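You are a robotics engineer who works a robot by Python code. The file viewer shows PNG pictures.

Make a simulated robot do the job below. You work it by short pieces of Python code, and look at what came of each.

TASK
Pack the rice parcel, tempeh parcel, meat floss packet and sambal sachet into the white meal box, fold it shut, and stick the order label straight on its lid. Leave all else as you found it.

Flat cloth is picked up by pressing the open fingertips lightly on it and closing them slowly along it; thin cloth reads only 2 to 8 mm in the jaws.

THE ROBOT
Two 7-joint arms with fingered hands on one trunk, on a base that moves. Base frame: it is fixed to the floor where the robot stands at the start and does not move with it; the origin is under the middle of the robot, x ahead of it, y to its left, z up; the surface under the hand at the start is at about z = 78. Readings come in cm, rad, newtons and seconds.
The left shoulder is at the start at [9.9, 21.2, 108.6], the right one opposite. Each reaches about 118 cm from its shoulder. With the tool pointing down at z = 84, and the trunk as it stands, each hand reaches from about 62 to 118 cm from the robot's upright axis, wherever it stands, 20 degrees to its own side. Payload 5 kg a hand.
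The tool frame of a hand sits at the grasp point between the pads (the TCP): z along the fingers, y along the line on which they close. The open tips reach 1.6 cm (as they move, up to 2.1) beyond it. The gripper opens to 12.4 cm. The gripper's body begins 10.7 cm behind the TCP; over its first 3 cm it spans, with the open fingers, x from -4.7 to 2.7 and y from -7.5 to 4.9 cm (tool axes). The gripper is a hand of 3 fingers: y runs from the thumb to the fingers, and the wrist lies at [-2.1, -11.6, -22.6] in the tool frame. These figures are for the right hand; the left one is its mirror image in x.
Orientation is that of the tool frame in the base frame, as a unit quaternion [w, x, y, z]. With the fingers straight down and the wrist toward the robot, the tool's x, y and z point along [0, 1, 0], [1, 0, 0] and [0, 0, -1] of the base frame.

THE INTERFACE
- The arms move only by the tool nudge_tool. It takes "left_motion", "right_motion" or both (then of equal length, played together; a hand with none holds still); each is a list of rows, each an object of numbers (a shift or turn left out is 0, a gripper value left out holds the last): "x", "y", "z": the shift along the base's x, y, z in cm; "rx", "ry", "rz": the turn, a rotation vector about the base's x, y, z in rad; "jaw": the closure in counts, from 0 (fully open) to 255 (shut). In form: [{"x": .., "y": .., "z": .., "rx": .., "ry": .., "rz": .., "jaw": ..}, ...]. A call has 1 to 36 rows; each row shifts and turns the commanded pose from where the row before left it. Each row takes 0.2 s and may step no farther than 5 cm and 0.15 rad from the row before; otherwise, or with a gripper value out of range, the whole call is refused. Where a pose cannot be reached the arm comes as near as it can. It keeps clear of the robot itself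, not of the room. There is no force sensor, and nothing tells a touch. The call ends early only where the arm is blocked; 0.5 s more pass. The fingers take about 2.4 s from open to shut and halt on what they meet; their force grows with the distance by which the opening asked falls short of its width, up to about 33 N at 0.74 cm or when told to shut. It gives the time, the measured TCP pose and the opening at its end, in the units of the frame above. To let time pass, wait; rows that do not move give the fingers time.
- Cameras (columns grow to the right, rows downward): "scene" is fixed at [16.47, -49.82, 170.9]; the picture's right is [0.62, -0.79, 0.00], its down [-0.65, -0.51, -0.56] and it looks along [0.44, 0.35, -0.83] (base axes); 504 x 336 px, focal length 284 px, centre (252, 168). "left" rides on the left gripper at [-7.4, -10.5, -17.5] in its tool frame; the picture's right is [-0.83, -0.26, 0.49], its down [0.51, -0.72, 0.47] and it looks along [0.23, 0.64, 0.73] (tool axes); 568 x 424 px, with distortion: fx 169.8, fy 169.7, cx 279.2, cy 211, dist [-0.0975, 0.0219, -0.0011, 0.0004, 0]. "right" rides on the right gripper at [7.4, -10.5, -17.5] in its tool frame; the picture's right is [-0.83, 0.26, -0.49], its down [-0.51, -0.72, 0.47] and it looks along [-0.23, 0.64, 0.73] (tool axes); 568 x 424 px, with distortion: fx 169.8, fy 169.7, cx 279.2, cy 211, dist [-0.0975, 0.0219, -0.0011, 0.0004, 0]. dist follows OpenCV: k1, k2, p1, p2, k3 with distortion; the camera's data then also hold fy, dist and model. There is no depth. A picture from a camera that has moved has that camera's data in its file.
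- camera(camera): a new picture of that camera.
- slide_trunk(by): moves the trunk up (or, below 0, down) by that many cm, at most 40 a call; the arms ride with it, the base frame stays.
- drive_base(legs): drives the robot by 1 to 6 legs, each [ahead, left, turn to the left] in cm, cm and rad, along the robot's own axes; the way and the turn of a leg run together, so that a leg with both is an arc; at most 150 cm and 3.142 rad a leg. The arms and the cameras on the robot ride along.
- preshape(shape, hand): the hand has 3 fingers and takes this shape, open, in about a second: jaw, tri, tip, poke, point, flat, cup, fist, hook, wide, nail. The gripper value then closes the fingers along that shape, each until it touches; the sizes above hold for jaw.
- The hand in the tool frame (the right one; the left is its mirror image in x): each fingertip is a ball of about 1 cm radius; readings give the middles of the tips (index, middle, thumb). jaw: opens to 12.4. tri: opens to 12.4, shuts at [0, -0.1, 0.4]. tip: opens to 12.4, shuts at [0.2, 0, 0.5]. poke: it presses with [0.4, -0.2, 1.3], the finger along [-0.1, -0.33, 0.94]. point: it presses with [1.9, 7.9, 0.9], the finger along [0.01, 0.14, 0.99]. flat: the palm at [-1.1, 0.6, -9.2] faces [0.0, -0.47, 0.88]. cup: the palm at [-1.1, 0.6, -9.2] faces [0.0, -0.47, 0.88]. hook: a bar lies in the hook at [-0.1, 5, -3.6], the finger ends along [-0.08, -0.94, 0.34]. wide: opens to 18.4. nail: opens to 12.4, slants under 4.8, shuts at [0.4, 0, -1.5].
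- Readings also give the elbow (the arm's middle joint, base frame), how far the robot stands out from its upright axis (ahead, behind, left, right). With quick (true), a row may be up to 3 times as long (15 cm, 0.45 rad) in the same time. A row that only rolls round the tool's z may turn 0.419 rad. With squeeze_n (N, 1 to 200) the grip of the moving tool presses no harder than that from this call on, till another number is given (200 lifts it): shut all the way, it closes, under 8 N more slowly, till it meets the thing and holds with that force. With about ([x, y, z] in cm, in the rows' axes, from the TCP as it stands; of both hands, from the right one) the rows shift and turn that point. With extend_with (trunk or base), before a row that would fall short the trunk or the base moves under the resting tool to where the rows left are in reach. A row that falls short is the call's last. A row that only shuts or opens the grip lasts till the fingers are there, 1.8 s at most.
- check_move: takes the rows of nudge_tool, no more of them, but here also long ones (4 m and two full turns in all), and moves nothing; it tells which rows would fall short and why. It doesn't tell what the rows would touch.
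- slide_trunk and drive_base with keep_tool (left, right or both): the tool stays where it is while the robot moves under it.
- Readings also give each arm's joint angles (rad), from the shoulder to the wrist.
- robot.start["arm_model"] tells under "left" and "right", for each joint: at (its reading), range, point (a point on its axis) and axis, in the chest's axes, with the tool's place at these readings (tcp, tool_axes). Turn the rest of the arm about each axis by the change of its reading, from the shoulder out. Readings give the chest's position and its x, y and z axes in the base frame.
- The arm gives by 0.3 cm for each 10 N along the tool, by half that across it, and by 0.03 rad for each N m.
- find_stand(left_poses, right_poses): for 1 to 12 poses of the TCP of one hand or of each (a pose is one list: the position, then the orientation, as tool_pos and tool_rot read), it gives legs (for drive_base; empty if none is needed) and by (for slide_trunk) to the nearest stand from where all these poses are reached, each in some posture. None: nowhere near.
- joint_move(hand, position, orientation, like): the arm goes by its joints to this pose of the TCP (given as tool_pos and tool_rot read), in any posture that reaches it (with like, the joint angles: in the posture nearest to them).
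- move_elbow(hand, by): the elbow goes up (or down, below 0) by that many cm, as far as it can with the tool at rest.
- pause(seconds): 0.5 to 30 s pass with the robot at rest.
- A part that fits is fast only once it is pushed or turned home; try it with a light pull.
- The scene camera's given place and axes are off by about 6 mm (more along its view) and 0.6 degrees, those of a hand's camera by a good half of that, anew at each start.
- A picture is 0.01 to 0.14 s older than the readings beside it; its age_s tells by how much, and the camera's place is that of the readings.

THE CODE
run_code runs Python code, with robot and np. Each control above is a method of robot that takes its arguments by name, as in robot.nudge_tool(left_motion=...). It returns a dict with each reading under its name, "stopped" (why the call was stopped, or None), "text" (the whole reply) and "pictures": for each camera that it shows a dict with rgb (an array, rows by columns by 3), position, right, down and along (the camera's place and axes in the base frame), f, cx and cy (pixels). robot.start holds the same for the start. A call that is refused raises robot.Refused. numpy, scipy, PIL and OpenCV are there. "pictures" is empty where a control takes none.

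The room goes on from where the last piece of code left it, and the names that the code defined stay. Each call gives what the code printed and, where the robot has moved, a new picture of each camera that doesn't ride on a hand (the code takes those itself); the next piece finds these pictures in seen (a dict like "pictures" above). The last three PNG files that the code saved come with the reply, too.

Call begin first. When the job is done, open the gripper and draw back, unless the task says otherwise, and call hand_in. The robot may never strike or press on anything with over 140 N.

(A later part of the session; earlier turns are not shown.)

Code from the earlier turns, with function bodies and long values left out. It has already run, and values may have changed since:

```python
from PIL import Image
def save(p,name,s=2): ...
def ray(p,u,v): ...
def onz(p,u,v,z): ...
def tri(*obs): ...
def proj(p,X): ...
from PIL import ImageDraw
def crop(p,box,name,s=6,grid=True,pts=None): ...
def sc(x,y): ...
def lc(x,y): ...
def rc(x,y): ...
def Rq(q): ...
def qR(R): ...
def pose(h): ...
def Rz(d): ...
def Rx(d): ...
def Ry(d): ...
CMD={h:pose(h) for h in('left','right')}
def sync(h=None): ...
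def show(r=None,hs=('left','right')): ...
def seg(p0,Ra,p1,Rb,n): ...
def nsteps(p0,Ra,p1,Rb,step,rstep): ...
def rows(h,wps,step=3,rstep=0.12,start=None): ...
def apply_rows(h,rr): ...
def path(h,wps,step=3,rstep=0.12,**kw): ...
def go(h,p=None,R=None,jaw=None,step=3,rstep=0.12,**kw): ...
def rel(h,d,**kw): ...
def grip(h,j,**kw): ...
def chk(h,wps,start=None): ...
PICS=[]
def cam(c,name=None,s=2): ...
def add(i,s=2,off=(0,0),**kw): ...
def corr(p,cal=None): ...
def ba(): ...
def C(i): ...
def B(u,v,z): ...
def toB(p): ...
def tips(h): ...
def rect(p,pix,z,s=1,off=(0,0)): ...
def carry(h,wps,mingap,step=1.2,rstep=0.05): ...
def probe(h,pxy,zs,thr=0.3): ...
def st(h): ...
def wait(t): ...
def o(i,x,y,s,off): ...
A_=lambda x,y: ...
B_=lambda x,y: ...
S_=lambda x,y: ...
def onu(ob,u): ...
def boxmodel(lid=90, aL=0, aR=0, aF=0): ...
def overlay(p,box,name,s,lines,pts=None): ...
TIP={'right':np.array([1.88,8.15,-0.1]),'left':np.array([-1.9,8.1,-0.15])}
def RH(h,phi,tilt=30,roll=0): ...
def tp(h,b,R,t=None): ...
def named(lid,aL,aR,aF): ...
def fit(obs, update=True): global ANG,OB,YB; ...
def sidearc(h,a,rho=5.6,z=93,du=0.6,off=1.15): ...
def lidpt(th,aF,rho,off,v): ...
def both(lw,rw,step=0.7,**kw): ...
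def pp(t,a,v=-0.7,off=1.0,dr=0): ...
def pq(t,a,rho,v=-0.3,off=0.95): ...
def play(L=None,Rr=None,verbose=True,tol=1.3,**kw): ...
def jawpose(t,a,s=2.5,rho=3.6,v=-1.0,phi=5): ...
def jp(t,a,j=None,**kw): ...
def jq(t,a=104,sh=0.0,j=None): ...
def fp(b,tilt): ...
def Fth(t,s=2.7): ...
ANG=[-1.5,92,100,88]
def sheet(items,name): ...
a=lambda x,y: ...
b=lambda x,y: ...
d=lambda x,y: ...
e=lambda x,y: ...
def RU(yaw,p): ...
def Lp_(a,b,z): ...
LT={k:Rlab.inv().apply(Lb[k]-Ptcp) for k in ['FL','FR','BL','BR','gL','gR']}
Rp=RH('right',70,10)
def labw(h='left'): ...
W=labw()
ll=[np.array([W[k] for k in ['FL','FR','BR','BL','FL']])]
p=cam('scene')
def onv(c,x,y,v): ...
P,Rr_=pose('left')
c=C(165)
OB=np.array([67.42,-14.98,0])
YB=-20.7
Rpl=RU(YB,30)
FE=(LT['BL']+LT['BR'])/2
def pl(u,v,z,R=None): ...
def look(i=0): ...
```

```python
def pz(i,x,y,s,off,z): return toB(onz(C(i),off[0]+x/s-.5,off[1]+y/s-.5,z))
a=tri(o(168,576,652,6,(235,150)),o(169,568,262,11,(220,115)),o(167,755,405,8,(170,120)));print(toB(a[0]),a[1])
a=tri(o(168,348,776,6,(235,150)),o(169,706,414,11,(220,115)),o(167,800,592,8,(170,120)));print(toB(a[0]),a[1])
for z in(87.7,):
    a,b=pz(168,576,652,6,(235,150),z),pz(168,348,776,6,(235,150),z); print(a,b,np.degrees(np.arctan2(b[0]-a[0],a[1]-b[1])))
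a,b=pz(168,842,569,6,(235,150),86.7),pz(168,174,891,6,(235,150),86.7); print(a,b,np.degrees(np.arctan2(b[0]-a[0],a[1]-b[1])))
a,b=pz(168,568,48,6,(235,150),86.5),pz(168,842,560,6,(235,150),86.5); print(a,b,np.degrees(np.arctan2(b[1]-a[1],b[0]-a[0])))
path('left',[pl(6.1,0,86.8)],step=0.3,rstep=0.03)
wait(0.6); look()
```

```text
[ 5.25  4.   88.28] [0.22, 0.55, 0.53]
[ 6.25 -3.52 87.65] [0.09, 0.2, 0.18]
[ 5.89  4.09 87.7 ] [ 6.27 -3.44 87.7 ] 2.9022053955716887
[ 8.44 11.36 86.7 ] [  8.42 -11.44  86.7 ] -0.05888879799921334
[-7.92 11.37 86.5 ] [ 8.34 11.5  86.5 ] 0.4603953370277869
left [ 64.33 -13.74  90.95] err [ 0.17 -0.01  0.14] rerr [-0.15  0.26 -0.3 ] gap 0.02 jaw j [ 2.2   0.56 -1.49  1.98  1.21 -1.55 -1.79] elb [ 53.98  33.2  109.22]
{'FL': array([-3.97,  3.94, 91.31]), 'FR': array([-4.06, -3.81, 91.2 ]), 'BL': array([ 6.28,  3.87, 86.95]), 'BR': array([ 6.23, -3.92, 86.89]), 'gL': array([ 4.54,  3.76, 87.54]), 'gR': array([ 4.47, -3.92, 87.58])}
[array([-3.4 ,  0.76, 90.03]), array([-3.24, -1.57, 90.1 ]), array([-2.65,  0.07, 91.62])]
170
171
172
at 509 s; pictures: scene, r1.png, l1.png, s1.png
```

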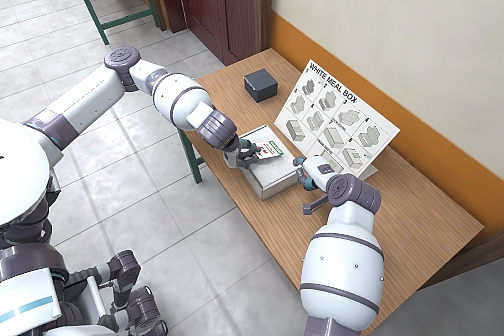

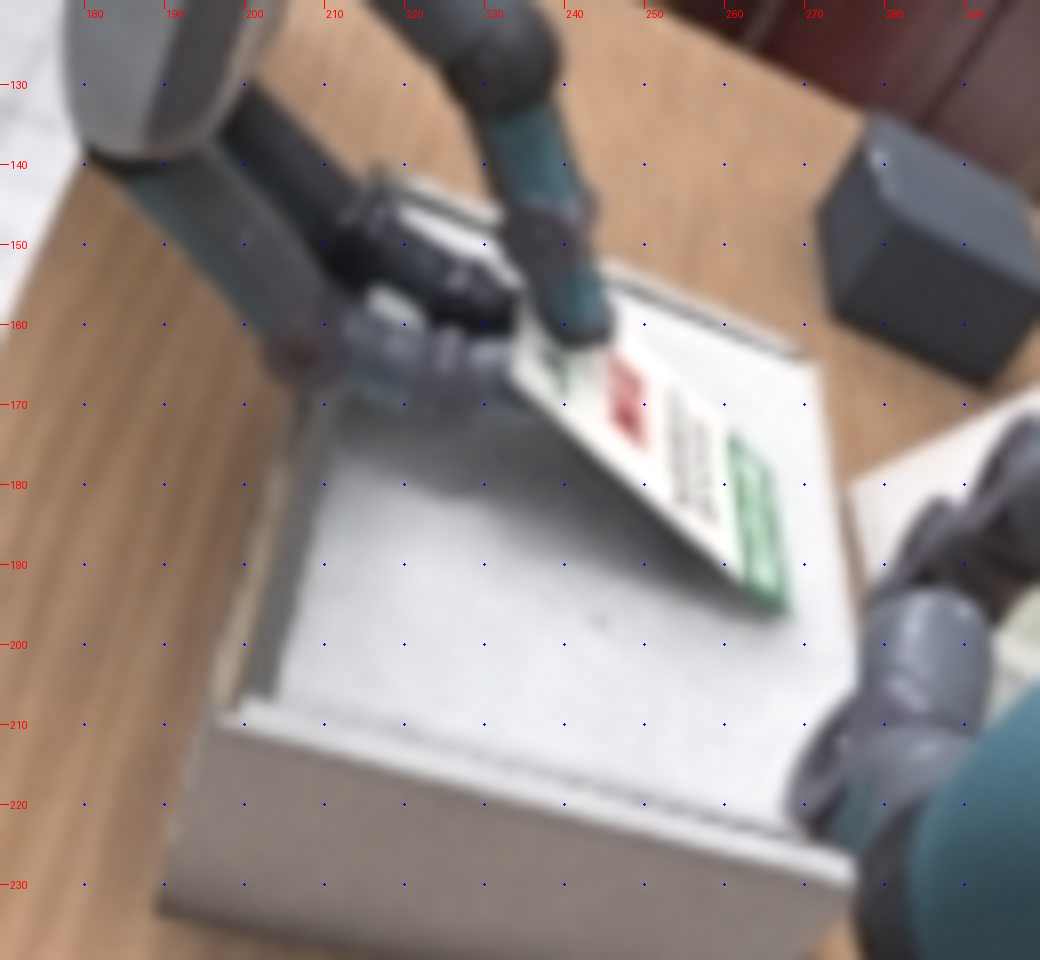

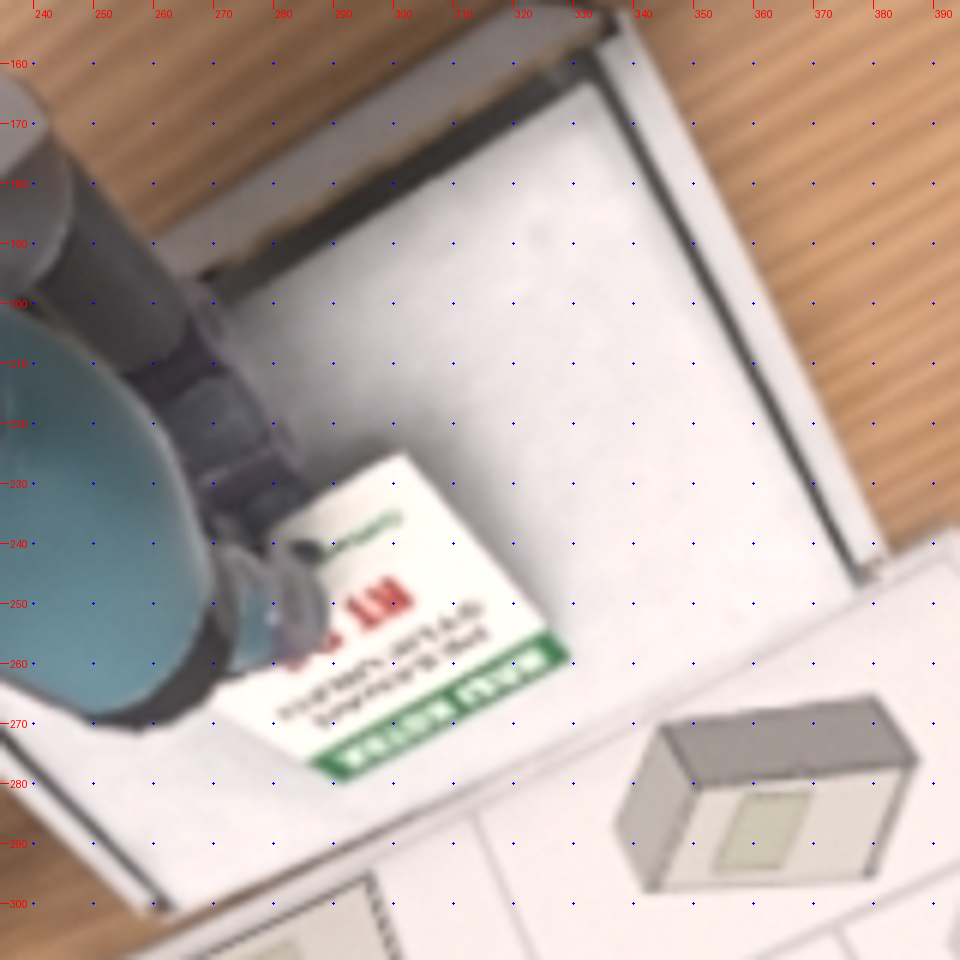

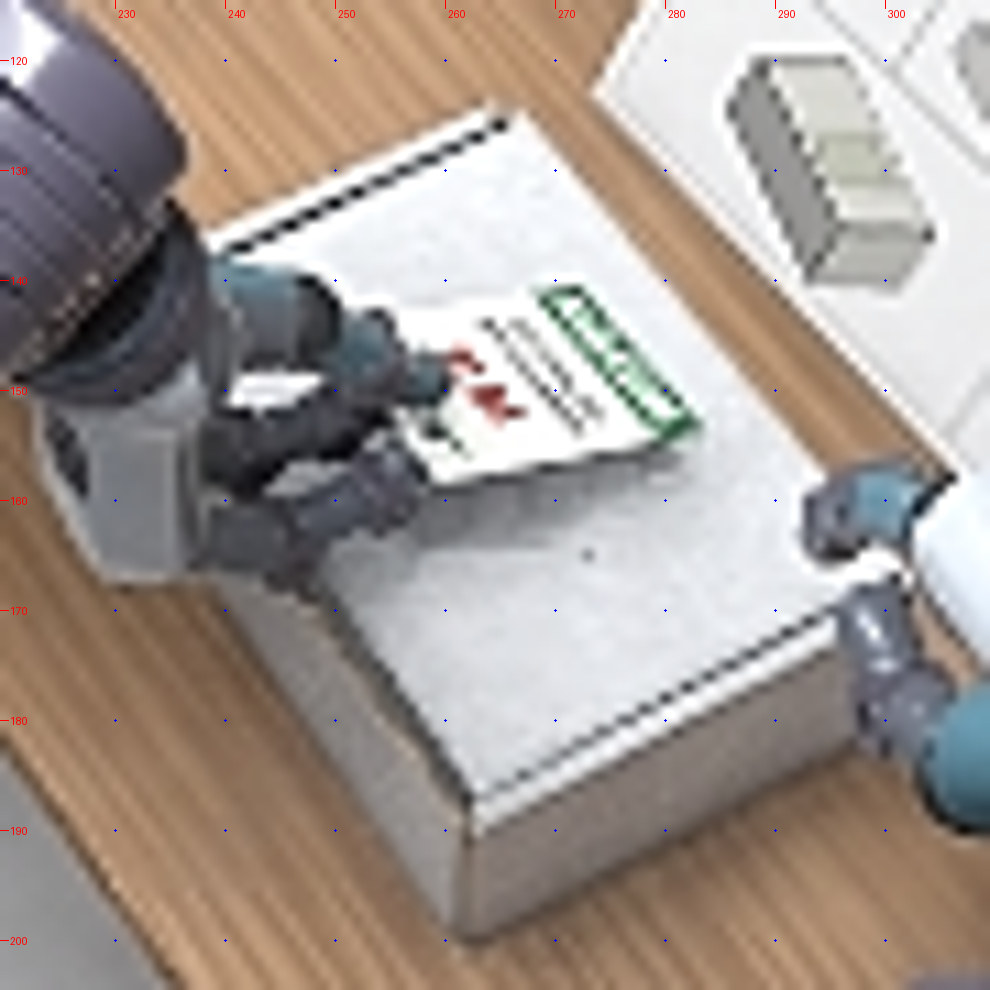

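```python
import cv2
def topview(i,z=86.65,ur=(-10,10),vr=(-14,14),s=30,zf=None):
    c=C(i); U,V=np.meshgrid(np.arange(ur[1],ur[0],-1/s),np.arange(vr[1],vr[0],-1/s),indexing='ij')
    Z=np.full(U.shape,z) if zf is None else zf(U,V)
    P=Rz(YB).apply(np.stack([U.ravel(),V.ravel(),Z.ravel()],1))+OB
    uv=proj(c,P).astype(np.float32)
    return cv2.remap(PICS[i]['rgb'],uv[:,0].reshape(U.shape),uv[:,1].reshape(U.shape),cv2.INTER_CUBIC)
def tv(ids,name,ur=(-10,10),vr=(-14,14),s=30,**kw):
    ims=[]
    for i in ids:
        im=Image.fromarray(topview(i,ur=ur,vr=vr,s=s,**kw)); d=ImageDraw.Draw(im)
        for u in range(int(np.ceil(ur[0])),int(ur[1])+1,2):
            for v in range(int(np.ceil(vr[0])),int(vr[1])+1,2):
                X,Y=(vr[1]-v)*s,(ur[1]-u)*s; d.ellipse([X-1,Y-1,X+1,Y+1],fill='blue' if u and v else 'red')
        ims.append(np.array(im))
    Image.fromarray(np.concatenate(ims,0)).save(name)
zf=lambda U,V: 86.65+np.clip(6.25-U,0,None)*np.tan(np.radians(22.5))
tv([170,171,172],'t.png',ur=(0,10),vr=(-14,14),s=36,zf=zf)
```

```text
at 509 s; pictures: t.png
```

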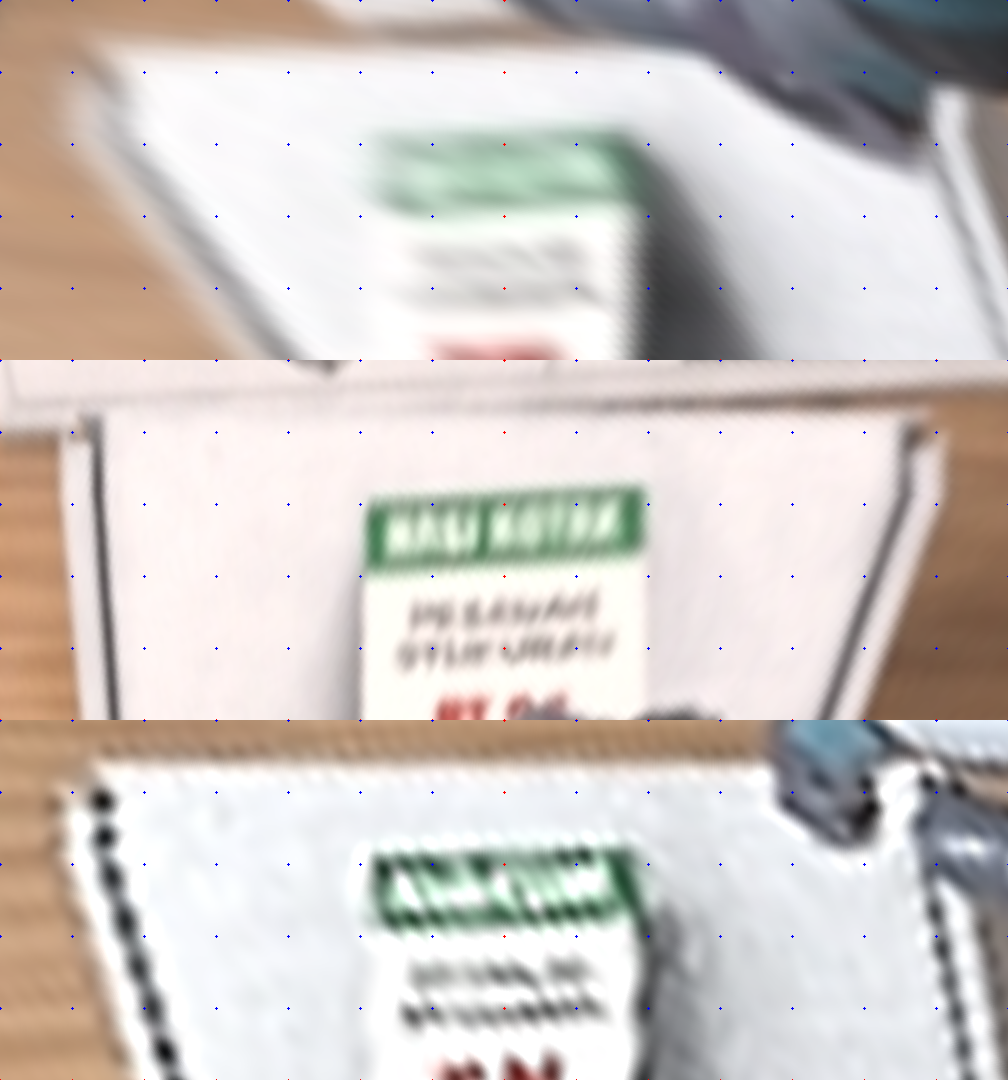

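```python
grip('left',240,squeeze_n=12); wait(0.4)
p=cam('scene'); i0=p['id']; p=cam('left'); i1=p['id']
d=Rz(YB).apply([-0.5,0,0.1]); go('left',CMD['left'][0]+d,Rpl,step=0.25); wait(0.4)
p=cam('scene'); i2=p['id']; p=cam('left'); i3=p['id']
tv([i0,i2,i1,i3],'t.png',ur=(1,9),vr=(-14,14),s=32,zf=zf)
p=cam('right'); print(p['id']); crop(corr(p),(170,120,300,240),'r1.png',8)
print([toB(t) for t in tips('left')])
```

```text
left [ 64.34 -13.75  90.96] err [ 0.18 -0.02  0.15] rerr [-0.15  0.26 -0.3 ] gap 0.58 jaw j [ 2.2   0.56 -1.49  1.98  1.21 -1.55 -1.79] elb [ 53.98  33.2  109.22]
Traceback (most recent call last):
  File "code97", line 1, in <module>
    grip('left',240,squeeze_n=12); wait(0.4)
                                   ~~~~^^^^^
  File "code30", line 3, in wait
    def wait(t): ST['r']=robot.pause(seconds=t)
                         ~~~~~~~~~~~^^^^^^^^^^^
Refused: 0.4 is not a number from 0.5 to 30
at 510 s; pictures: scene
```

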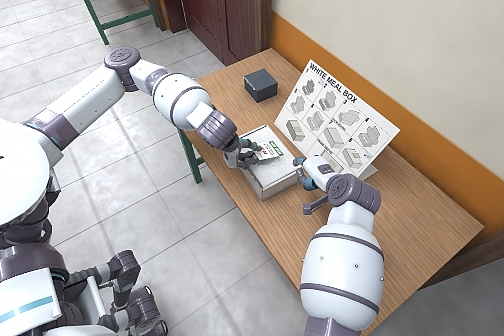

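```python
wait(0.5)
p=cam('scene'); i0=p['id']; p=cam('left'); i1=p['id']
d=Rz(YB).apply([-0.5,0,0.1]); go('left',CMD['left'][0]+d,Rpl,step=0.25); wait(0.5)
p=cam('scene'); i2=p['id']; p=cam('left'); i3=p['id']
tv([i0,i2,i1,i3],'t.png',ur=(1,9),vr=(-14,14),s=32,zf=zf)
p=cam('right'); print(p['id']); crop(corr(p),(170,120,300,240),'r1.png',8)
print([toB(t) for t in tips('left')])
```

```text
left [ 63.72 -13.47  91.09] err [0.03 0.08 0.18] rerr [-0.25  0.13 -0.36] gap 0.75 jaw j [ 2.2   0.57 -1.49  2.    1.21 -1.55 -1.78] elb [ 53.81  33.35 108.71]
177
[array([-4.23,  0.92, 89.65]), array([-4.16, -1.53, 89.69]), array([-2.93,  0.11, 92.16])]
at 512 s; pictures: scene, t.png, r1.png
```

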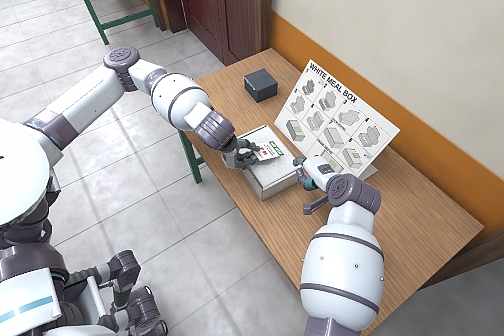

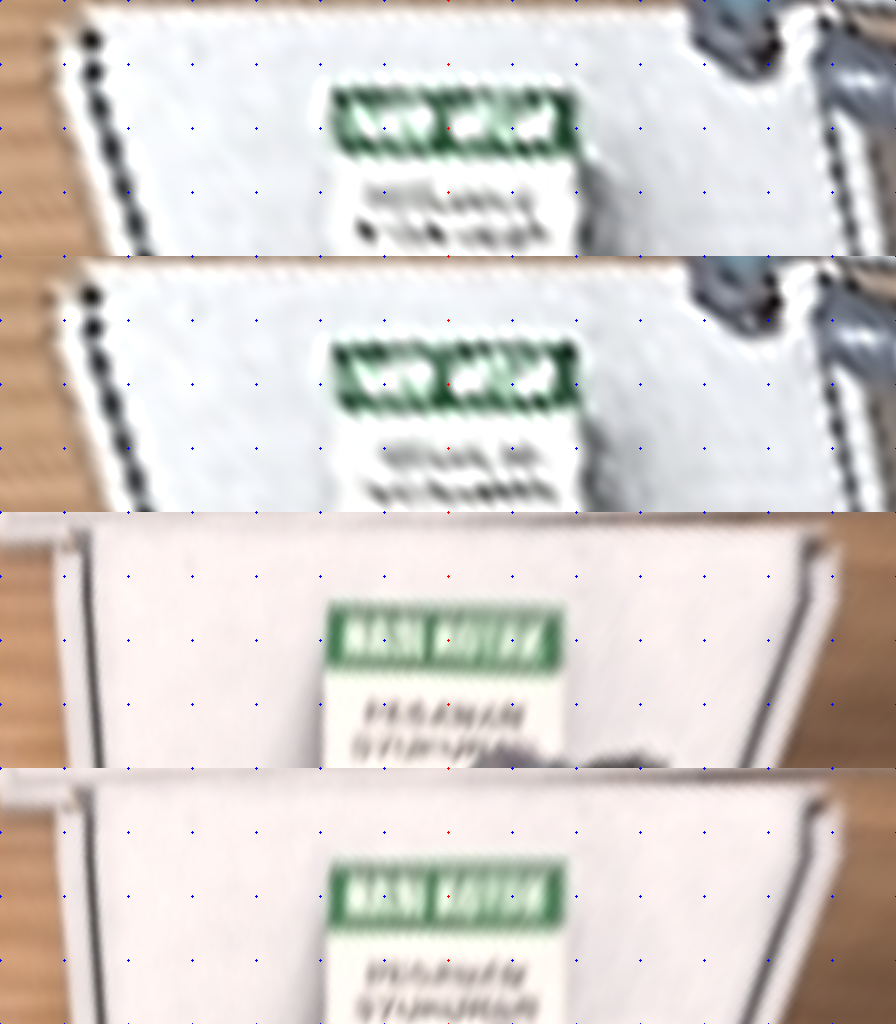

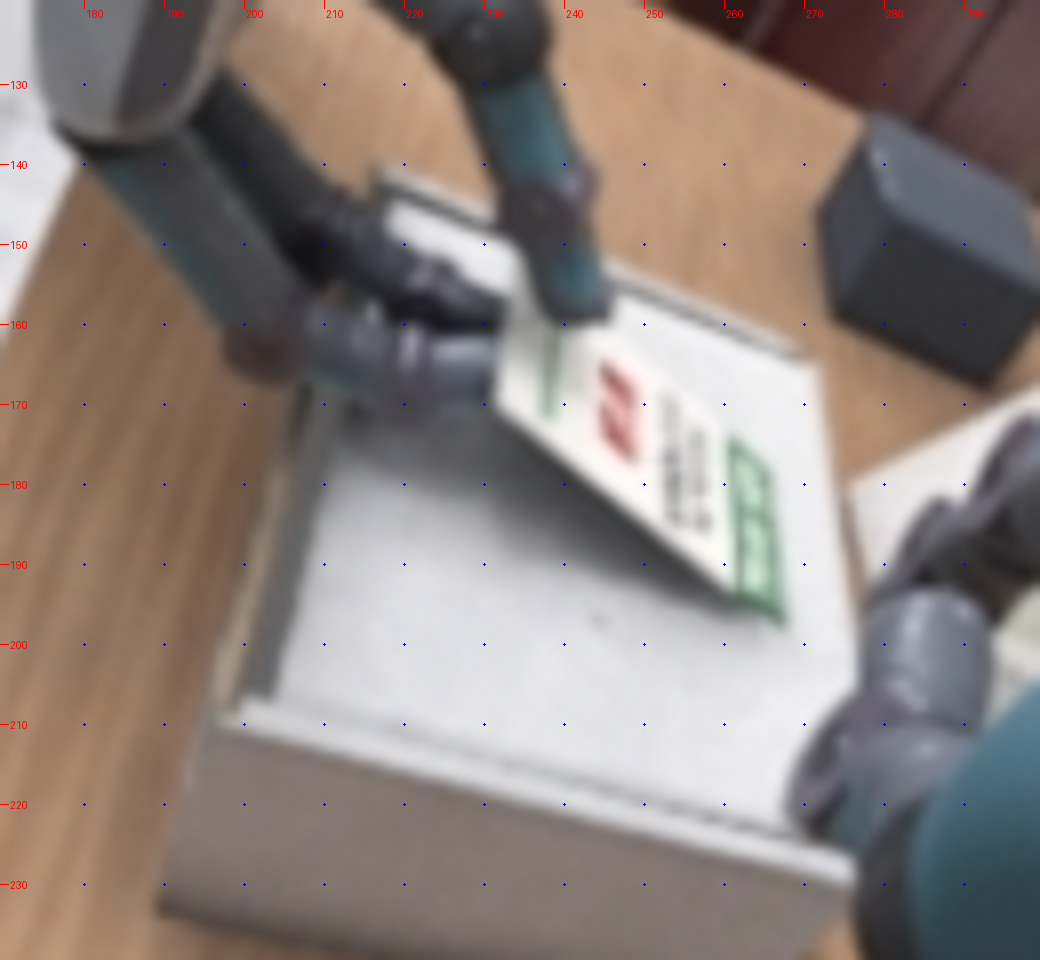

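```python
p0=CMD['left'][0].copy()
go('left',p0+Rz(YB).apply([-0.8,0,-0.15]),Rpl,step=0.2); wait(0.5)
p=cam('right'); print(p['id']); crop(corr(p),(170,120,300,240),'r0.png',6)
go('left',p0+Rz(YB).apply([-2.4,0,-0.15]),Rpl,step=0.2); wait(0.6)
p=cam('scene'); i2=p['id']; p=cam('left'); i3=p['id']
zl=lambda U,V: 86.7-(8.15-U)*np.tan(np.radians(1.5))
tv([i2,i3],'t.png',ur=(-9,10),vr=(-14,14),s=28,zf=zl)
p=cam('right'); print(p['id']); crop(corr(p),(170,120,300,240),'r1.png',8)
print([toB(t) for t in tips('left')])
```

```text
left [ 63.13 -13.3   91.04] err [ 0.19 -0.03  0.28] rerr [-0.14  0.15 -0.19] gap 0.75 jaw j [ 2.23  0.57 -1.51  2.02  1.23 -1.55 -1.76] elb [ 53.51  33.77 109.29]
178
left [ 61.6  -12.68  90.92] err [0.15 0.02 0.16] rerr [-0.06  0.2  -0.16] gap 0.75 jaw j [ 2.22  0.58 -1.5   2.06  1.23 -1.57 -1.74] elb [ 53.69  33.97 109.57]
181
[array([-6.49,  0.88, 89.5 ]), array([-6.42, -1.57, 89.54]), array([-5.19,  0.07, 92.01])]
at 517 s; pictures: scene, r0.png, t.png, r1.png
```

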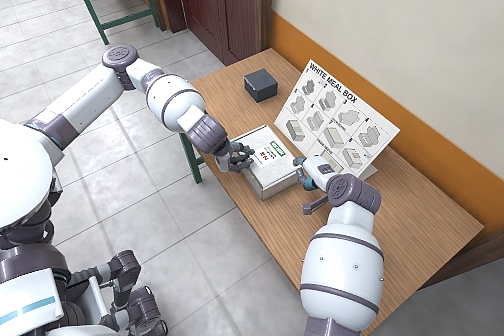

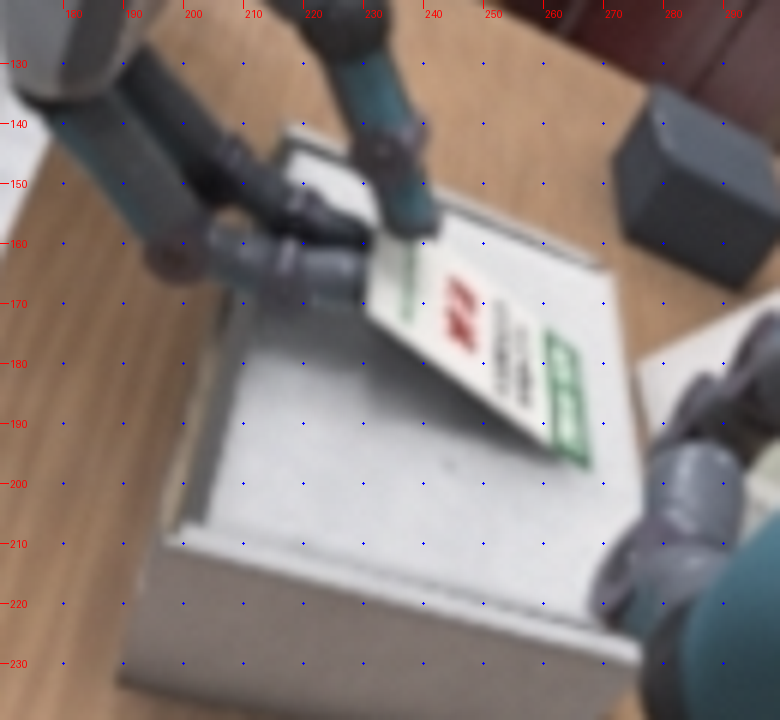

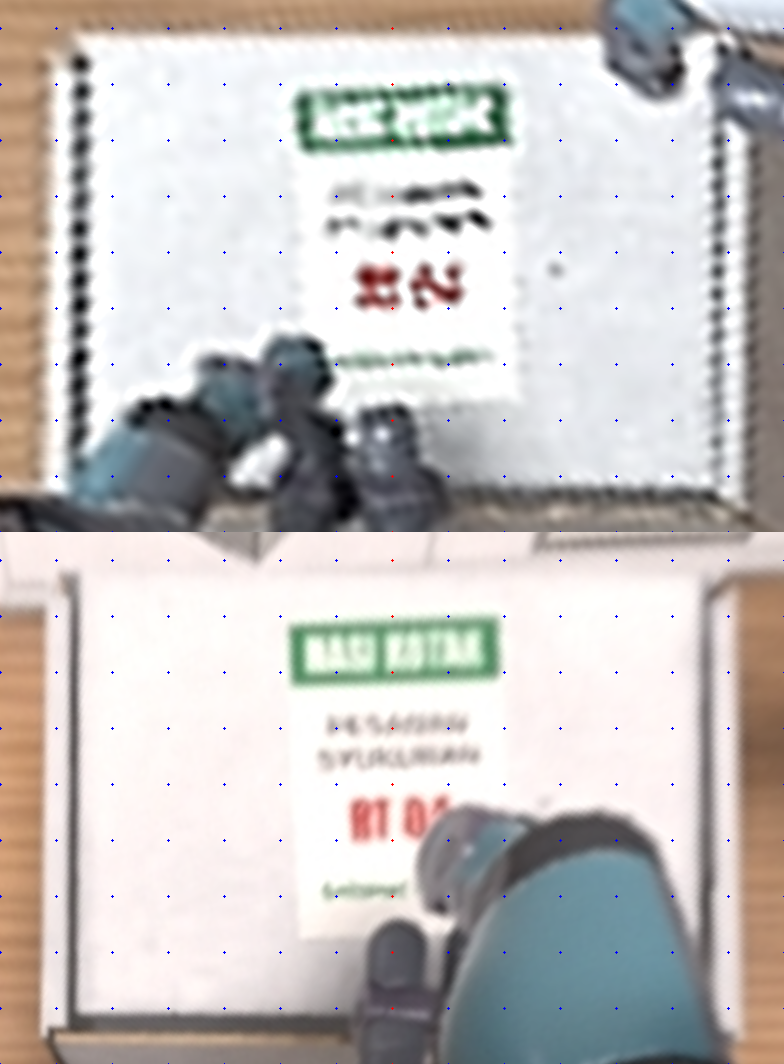

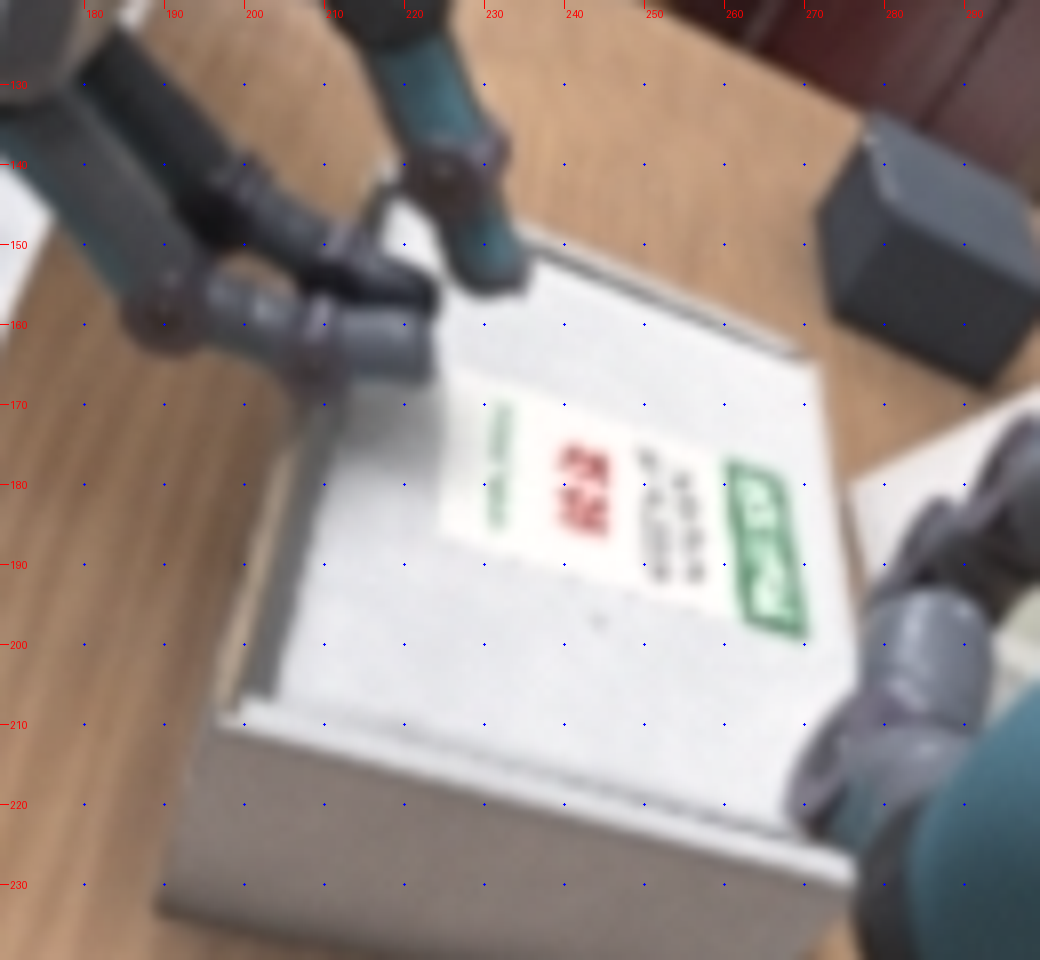

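```python
w=[(B(-7.5,0,94),Rpl),(B(-8,-3,98),RU(YB,34))]
print(chk('left',w)['text'][:100])
path('left',w[:1],step=1.5)
w=[(B(-7,12,97),RU(YB,32))]
print(chk('left',w)['text'][:100])
path('left',w,step=2.5); wait(0.8)
p=cam('scene'); i2=p['id']; p=cam('left','l1.png'); i3=p['id']; print(i2,i3)
tv([i2,i3],'t.png',ur=(-9,10),vr=(-14,14),s=30,zf=zl)
```

```text
every row is in reach
left fingertips at the last pose, as now bent (base frame): [[58.9, -14.0, 96.8], [58.0, -16.3, 96.8], [59.9, -15.3, 99.1]]
every row is in reach
left fingertips at the last pose, as now bent (base frame): [[58.9, -14.0, 96.
left [ 60.32 -12.24  94.03] err [-0.08  0.09  0.03] rerr [-0.06  0.2  -0.16] gap 0.75 jaw j [ 2.26  0.59 -1.47  2.09  1.28 -1.61 -1.72] elb [ 53.64  34.11 110.87]
every row is in reach
left fingertips at the last pose, as now bent (base frame): [[65.2, -0.4, 95.8], [64.3, -2.6, 95.8], [66.1, -1.6, 98.1]]
every row is in reach
left fingertips at the last pose, as now bent (base frame): [[65.2, -0.4, 95.8
left [65.02 -1.18 97.28] err [-0.09  0.1   0.28] rerr [-0.18 -0.08 -0.36] gap 0.74 jaw j [ 2.28  0.83 -1.42  2.11  1.38 -1.59 -1.93] elb [ 49.75  45.11 111.88]
182 183
at 520 s; pictures: scene, l1.png, t.png
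```

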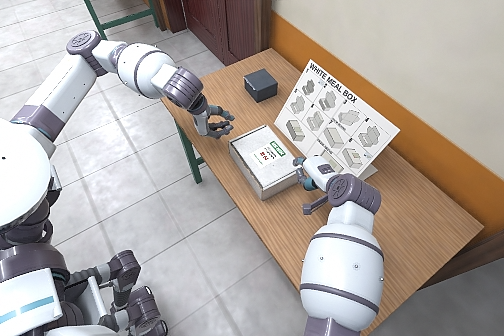

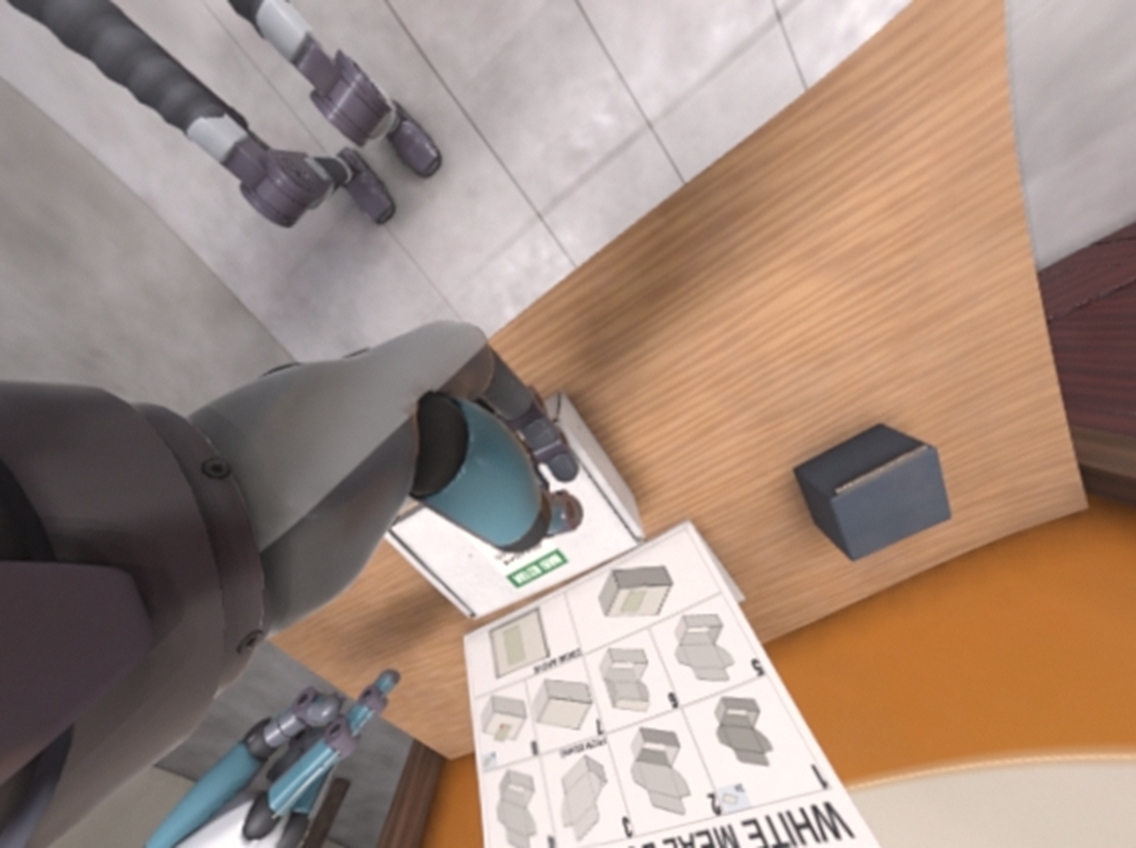

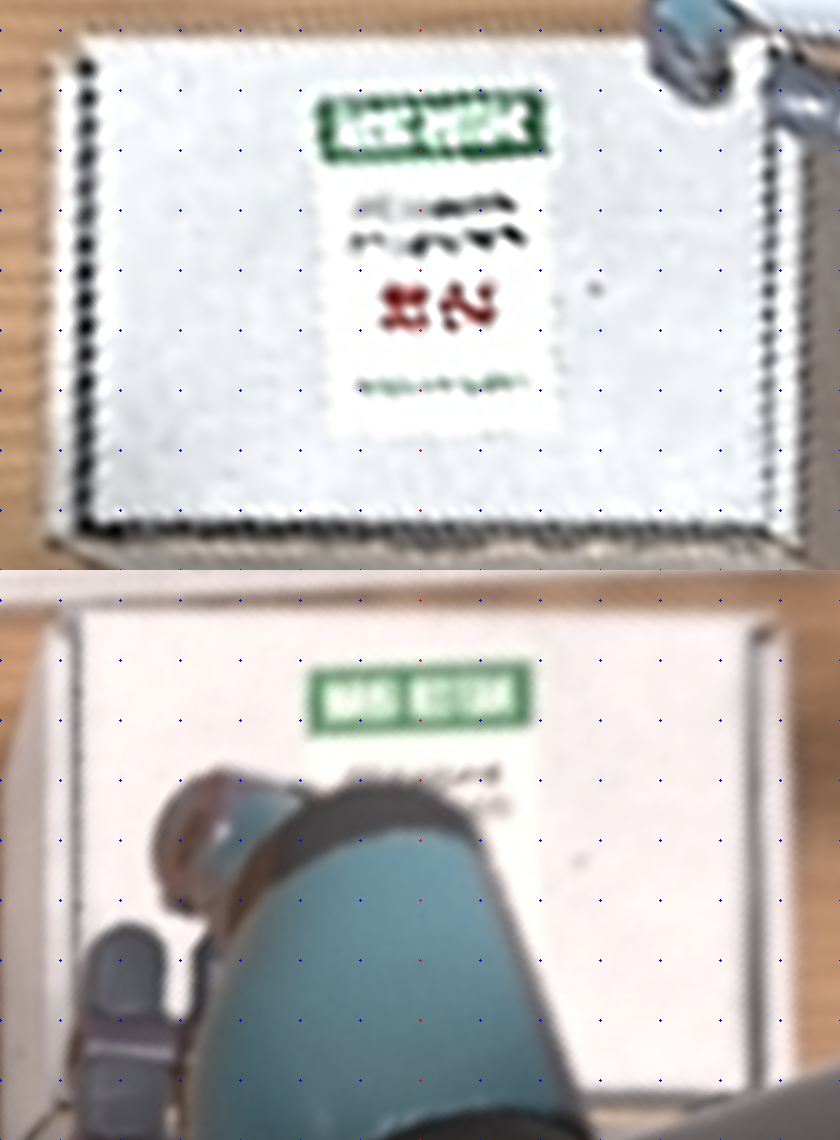

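```python
def press(u,v,over=0.3,zmin=86.6,R=None,hold=1.0):
    R=R or Rp
    zc=87.55+(u-1.2)*0.026
    path('right',[tp('right',(u,v,zc+1.5),R)],step=1.5,verbose=False)
    path('right',[tp('right',(u,v,zc+0.6),R)],step=0.45,verbose=False); wait(0.5)
    e0=pose('right')[0][2]-CMD['right'][0][2]; log=[]
    for z in np.arange(zc+0.2,zmin-0.01,-0.2):
        path('right',[tp('right',(u,v,z),R)],step=0.2,verbose=False)
        e=pose('right')[0][2]-CMD['right'][0][2]; t=toB(tips('right')[0]); log.append((round(z,2),round(e-e0,2),round(t[2],2)))
        if e-e0>over: break
    wait(hold); print((u,v),'e0 %.2f'%e0,[tuple(map(float,l)) for l in log],toB(tips('right')[0]))
def up(u,v,R=None,h=1.5):
    R=R or Rp
    path('right',[tp('right',(u,v,87.55+(u-1.2)*0.026+h),R)],step=0.8,verbose=False)
path('right',[tp('right',(1.2,-6,94),Rp),tp('right',(1.2,-0.35,91),Rp)],step=2.5)
press(1.2,-0.35,zmin=86.75)
p=cam('scene'); crop(corr(p),(220,115,320,205),'s1.png',10)
up(1.2,-0.35)
show()
```

```text
right [ 64.87 -22.8   89.77] err [0.02 0.08 0.14] rerr [-0.03  0.51 -0.12] gap 11.89 point j [ 2.37  0.81 -1.77  1.71  2.   -0.71 -0.44] elb [ 17.93 -57.33 114.15]
(1.2, -0.35) e0 -0.05 [(87.75, 0.02, 87.69), (87.55, 0.04, 87.51), (87.35, 0.13, 87.4), (87.15, 0.16, 87.21), (86.95, 0.21, 87.06), (86.75, 0.28, 87.04)] [ 1.01 -0.37 87.04]
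left [64.84 -1.07 97.28] err [-0.27  0.21  0.28] rerr [-0.07 -0.06 -0.2 ] gap 0.74 jaw j [ 2.29  0.83 -1.43  2.11  1.38 -1.59 -1.93] elb [ 49.64  44.89 112.2 ]
right [ 64.76 -22.99  87.89] err [-0.09 -0.11  0.21] rerr [-0.07  0.4  -0.13] gap 11.92 point j [ 2.35  0.81 -1.79  1.72  1.99 -0.68 -0.45] elb [ 17.94 -57.26 113.11]
at 531 s; pictures: scene, s1.png
```

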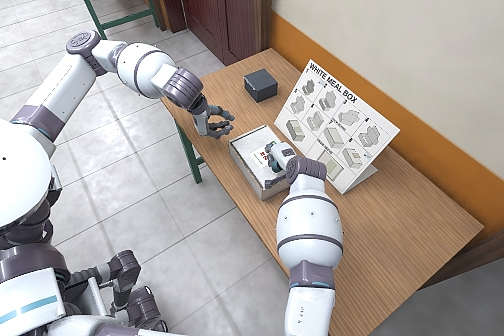

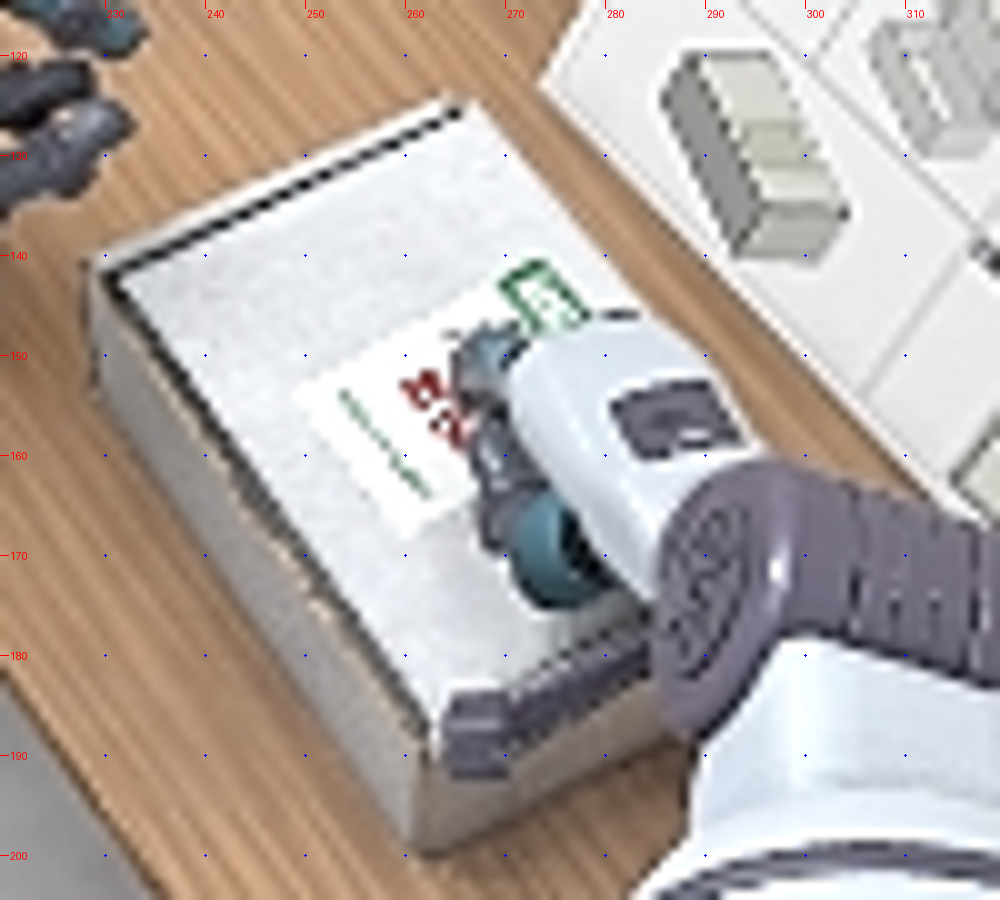

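```python
def LP(a,b): 
    q=Rz(2.3).apply([a,b,0]); return round(1.2+q[0],2),round(-0.35+q[1],2)
for a,b in [(4.2,0),(4.2,2.6),(4.2,-2.6),(0,-2.6),(0,2.6)]:
    u,v=LP(a,b); press(u,v,over=0.3,zmin=86.75+(u-1.2)*0.026,hold=0.8); up(u,v)
path('right',[tp('right',(2,-14,95),Rp)],step=2.5); wait(0.6)
p=cam('scene'); i2=p['id']; p=cam('right'); i3=p['id']; print(i2,i3)
crop(corr(p),(170,120,310,260),'r1.png',7)
tv([182,i2],'t.png',ur=(-9,10),vr=(-14,14),s=30,zf=zl)
```

```text
(np.float64(5.4), np.float64(-0.18)) e0 -0.12 [(87.86, 0.26, 87.92), (87.66, 0.14, 87.6), (87.46, 0.11, 87.37), (87.26, 0.22, 87.28), (87.06, 0.51, 87.44)] [ 5.34 -0.32 87.19]
(np.float64(5.29), np.float64(2.42)) e0 0.19 [(87.86, -0.16, 87.78), (87.66, -0.23, 87.51), (87.46, -0.22, 87.32), (87.26, -0.08, 87.27), (87.06, -0.05, 87.14), (86.86, 0.09, 87.1)] [ 5.3   2.19 87.16]
(np.float64(5.5), np.float64(-2.78)) e0 0.13 [(87.86, -0.03, 87.92), (87.66, -0.02, 87.73), (87.46, 0.0, 87.55), (87.26, 0.02, 87.39), (87.06, 0.06, 87.38), (86.86, 0.32, 87.4)] [ 5.43 -3.03 87.43]
(np.float64(1.3), np.float64(-2.95)) e0 0.09 [(87.75, 0.05, 87.85), (87.55, 0.18, 87.78), (87.35, 0.06, 87.46), (87.15, -0.06, 87.14), (86.95, 0.0, 87.02), (86.75, 0.11, 87.13)] [ 1.3  -3.05 87.11]
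(np.float64(1.1), np.float64(2.25)) e0 0.01 [(87.75, 0.16, 87.85), (87.55, 0.14, 87.63), (87.35, 0.01, 87.3), (87.15, 0.11, 87.22), (86.95, 0.09, 87.02), (86.75, 0.25, 86.98)] [ 0.95  2.16 87.02]
right [ 60.4  -36.07  93.44] err [-0.37 -0.14 -0.19] rerr [-0.11  0.3  -0.14] gap 0.0 point j [ 2.35  1.   -1.68  1.67  2.13 -0.89 -0.68] elb [  9.72 -61.12 113.  ]
185 186
at 577 s; pictures: scene, r1.png, t.png
```

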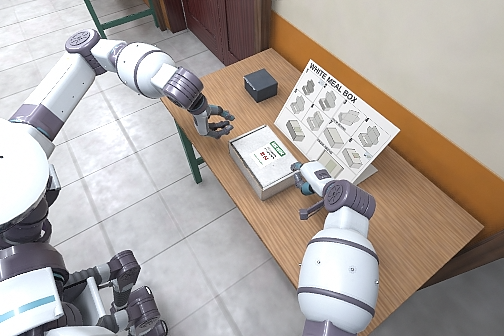

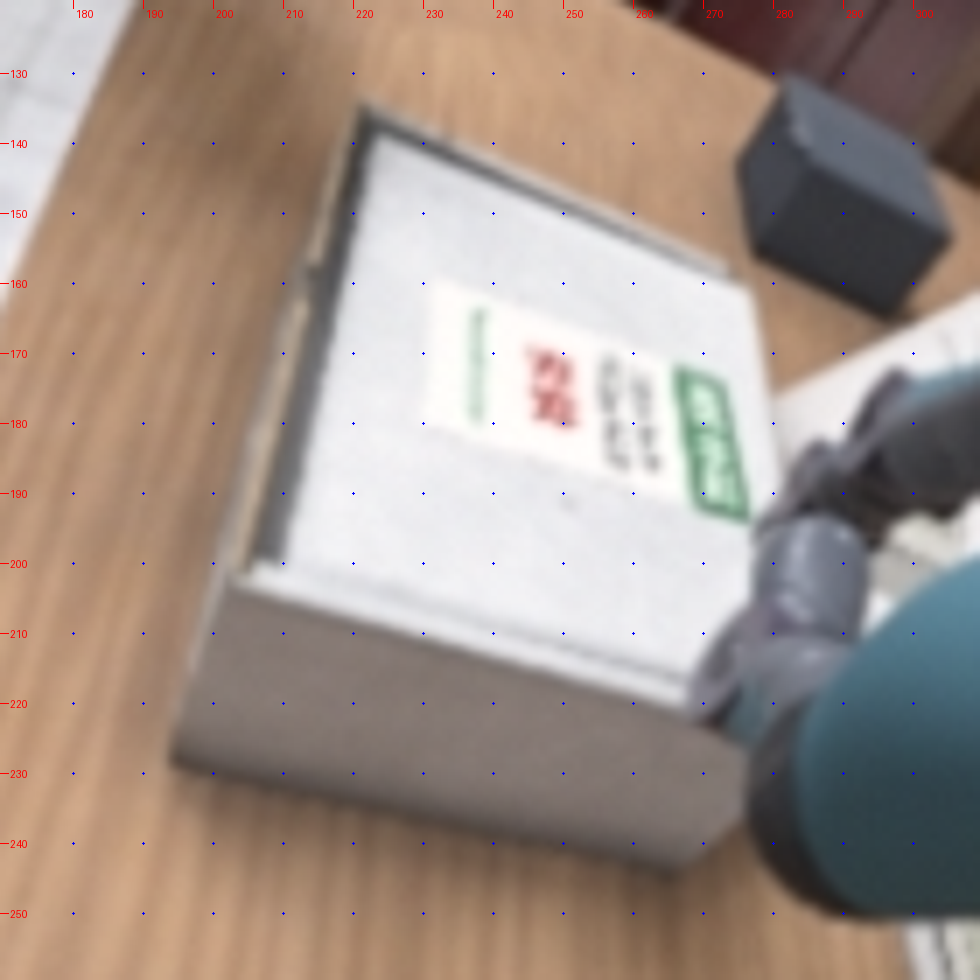

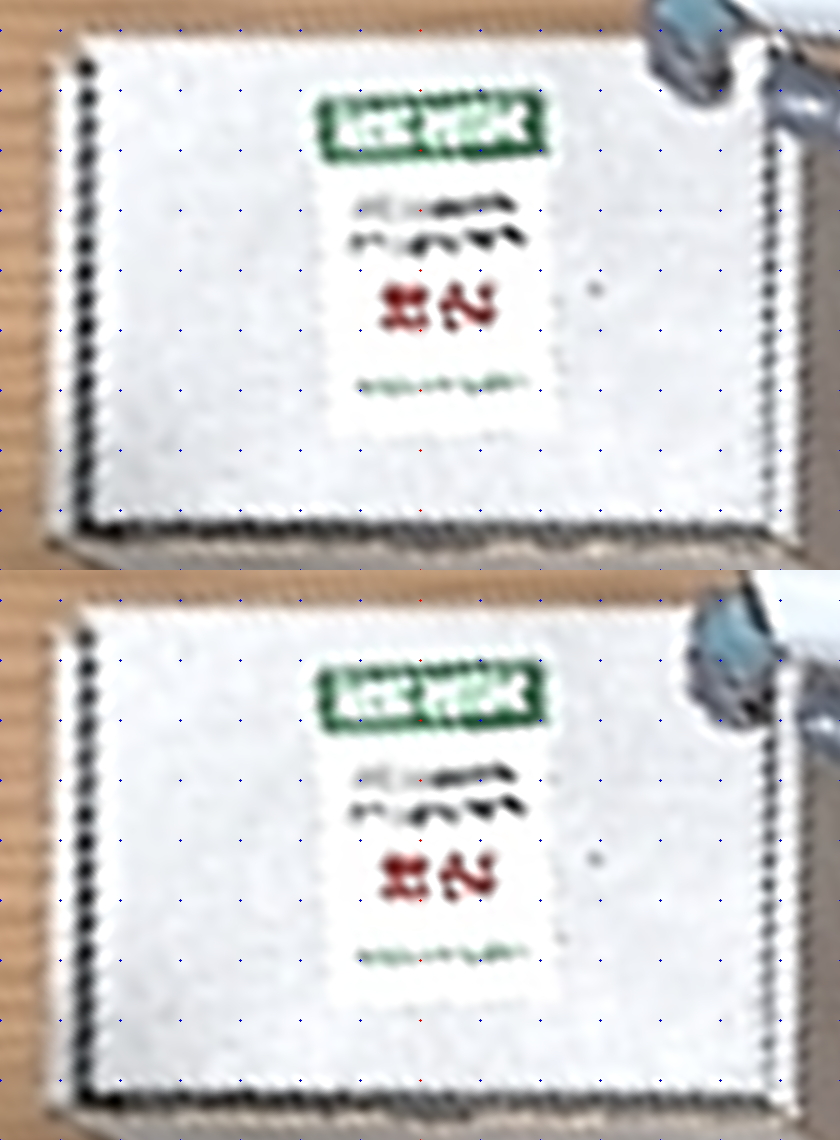

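```python
print([toB(t) for t in tips('right')], pose('right')[1].inv().apply(tips('right')[0]-pose('right')[0]), TIP['right'])
path('right',[tp('right',(-2,-4,91),Rp)],step=2.5,verbose=False)
def press2(a,b,ov=0.35,hold=0.8):
    u,v=LP(a,b); zs=87.05+(u-1.0)*0.045
    path('right',[tp('right',(u,v,zs+1.6),Rp)],step=1.5,verbose=False)
    path('right',[tp('right',(u,v,zs+0.6),Rp),tp('right',(u,v,zs-ov),Rp)],step=0.25,verbose=False)
    wait(hold); t=toB(tips('right')[0]); print((a,b),'cmd %.2f'%(zs-ov),t,'give %.2f'%(t[2]-zs+ov))
    path('right',[tp('right',(u,v,zs+1.6),Rp)],step=0.7,verbose=False)
for a,b in [(-2.2,-2.6),(-2.2,0),(-2.2,2.6),(-4.3,2.6),(-4.3,0),(-4.3,-2.6)]: press2(a,b)
p=cam('scene'); crop(corr(p),(220,115,320,205),'s1.png',10)
```

```text
[array([  1.71, -14.28,  94.77]), array([  1.54, -24.65, 100.13]), array([ -0.25, -18.54,  97.3 ])] [1.89 7.84 0.04] [1.89 7.88 0.  ]
(-2.2, -2.6) cmd 86.61 [-0.84 -3.19 86.97] give 0.36
(-2.2, 0) cmd 86.61 [-1.17 -0.48 87.14] give 0.53
(-2.2, 2.6) cmd 86.61 [-1.02  2.   87.11] give 0.50
(-4.3, 2.6) cmd 86.51 [-3.04  1.88 86.84] give 0.33
(-4.3, 0) cmd 86.52 [-3.14 -0.98 86.97] give 0.45
(-4.3, -2.6) cmd 86.52 [-3.21 -3.5  86.83] give 0.31
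at 609 s; pictures: scene, s1.png
```

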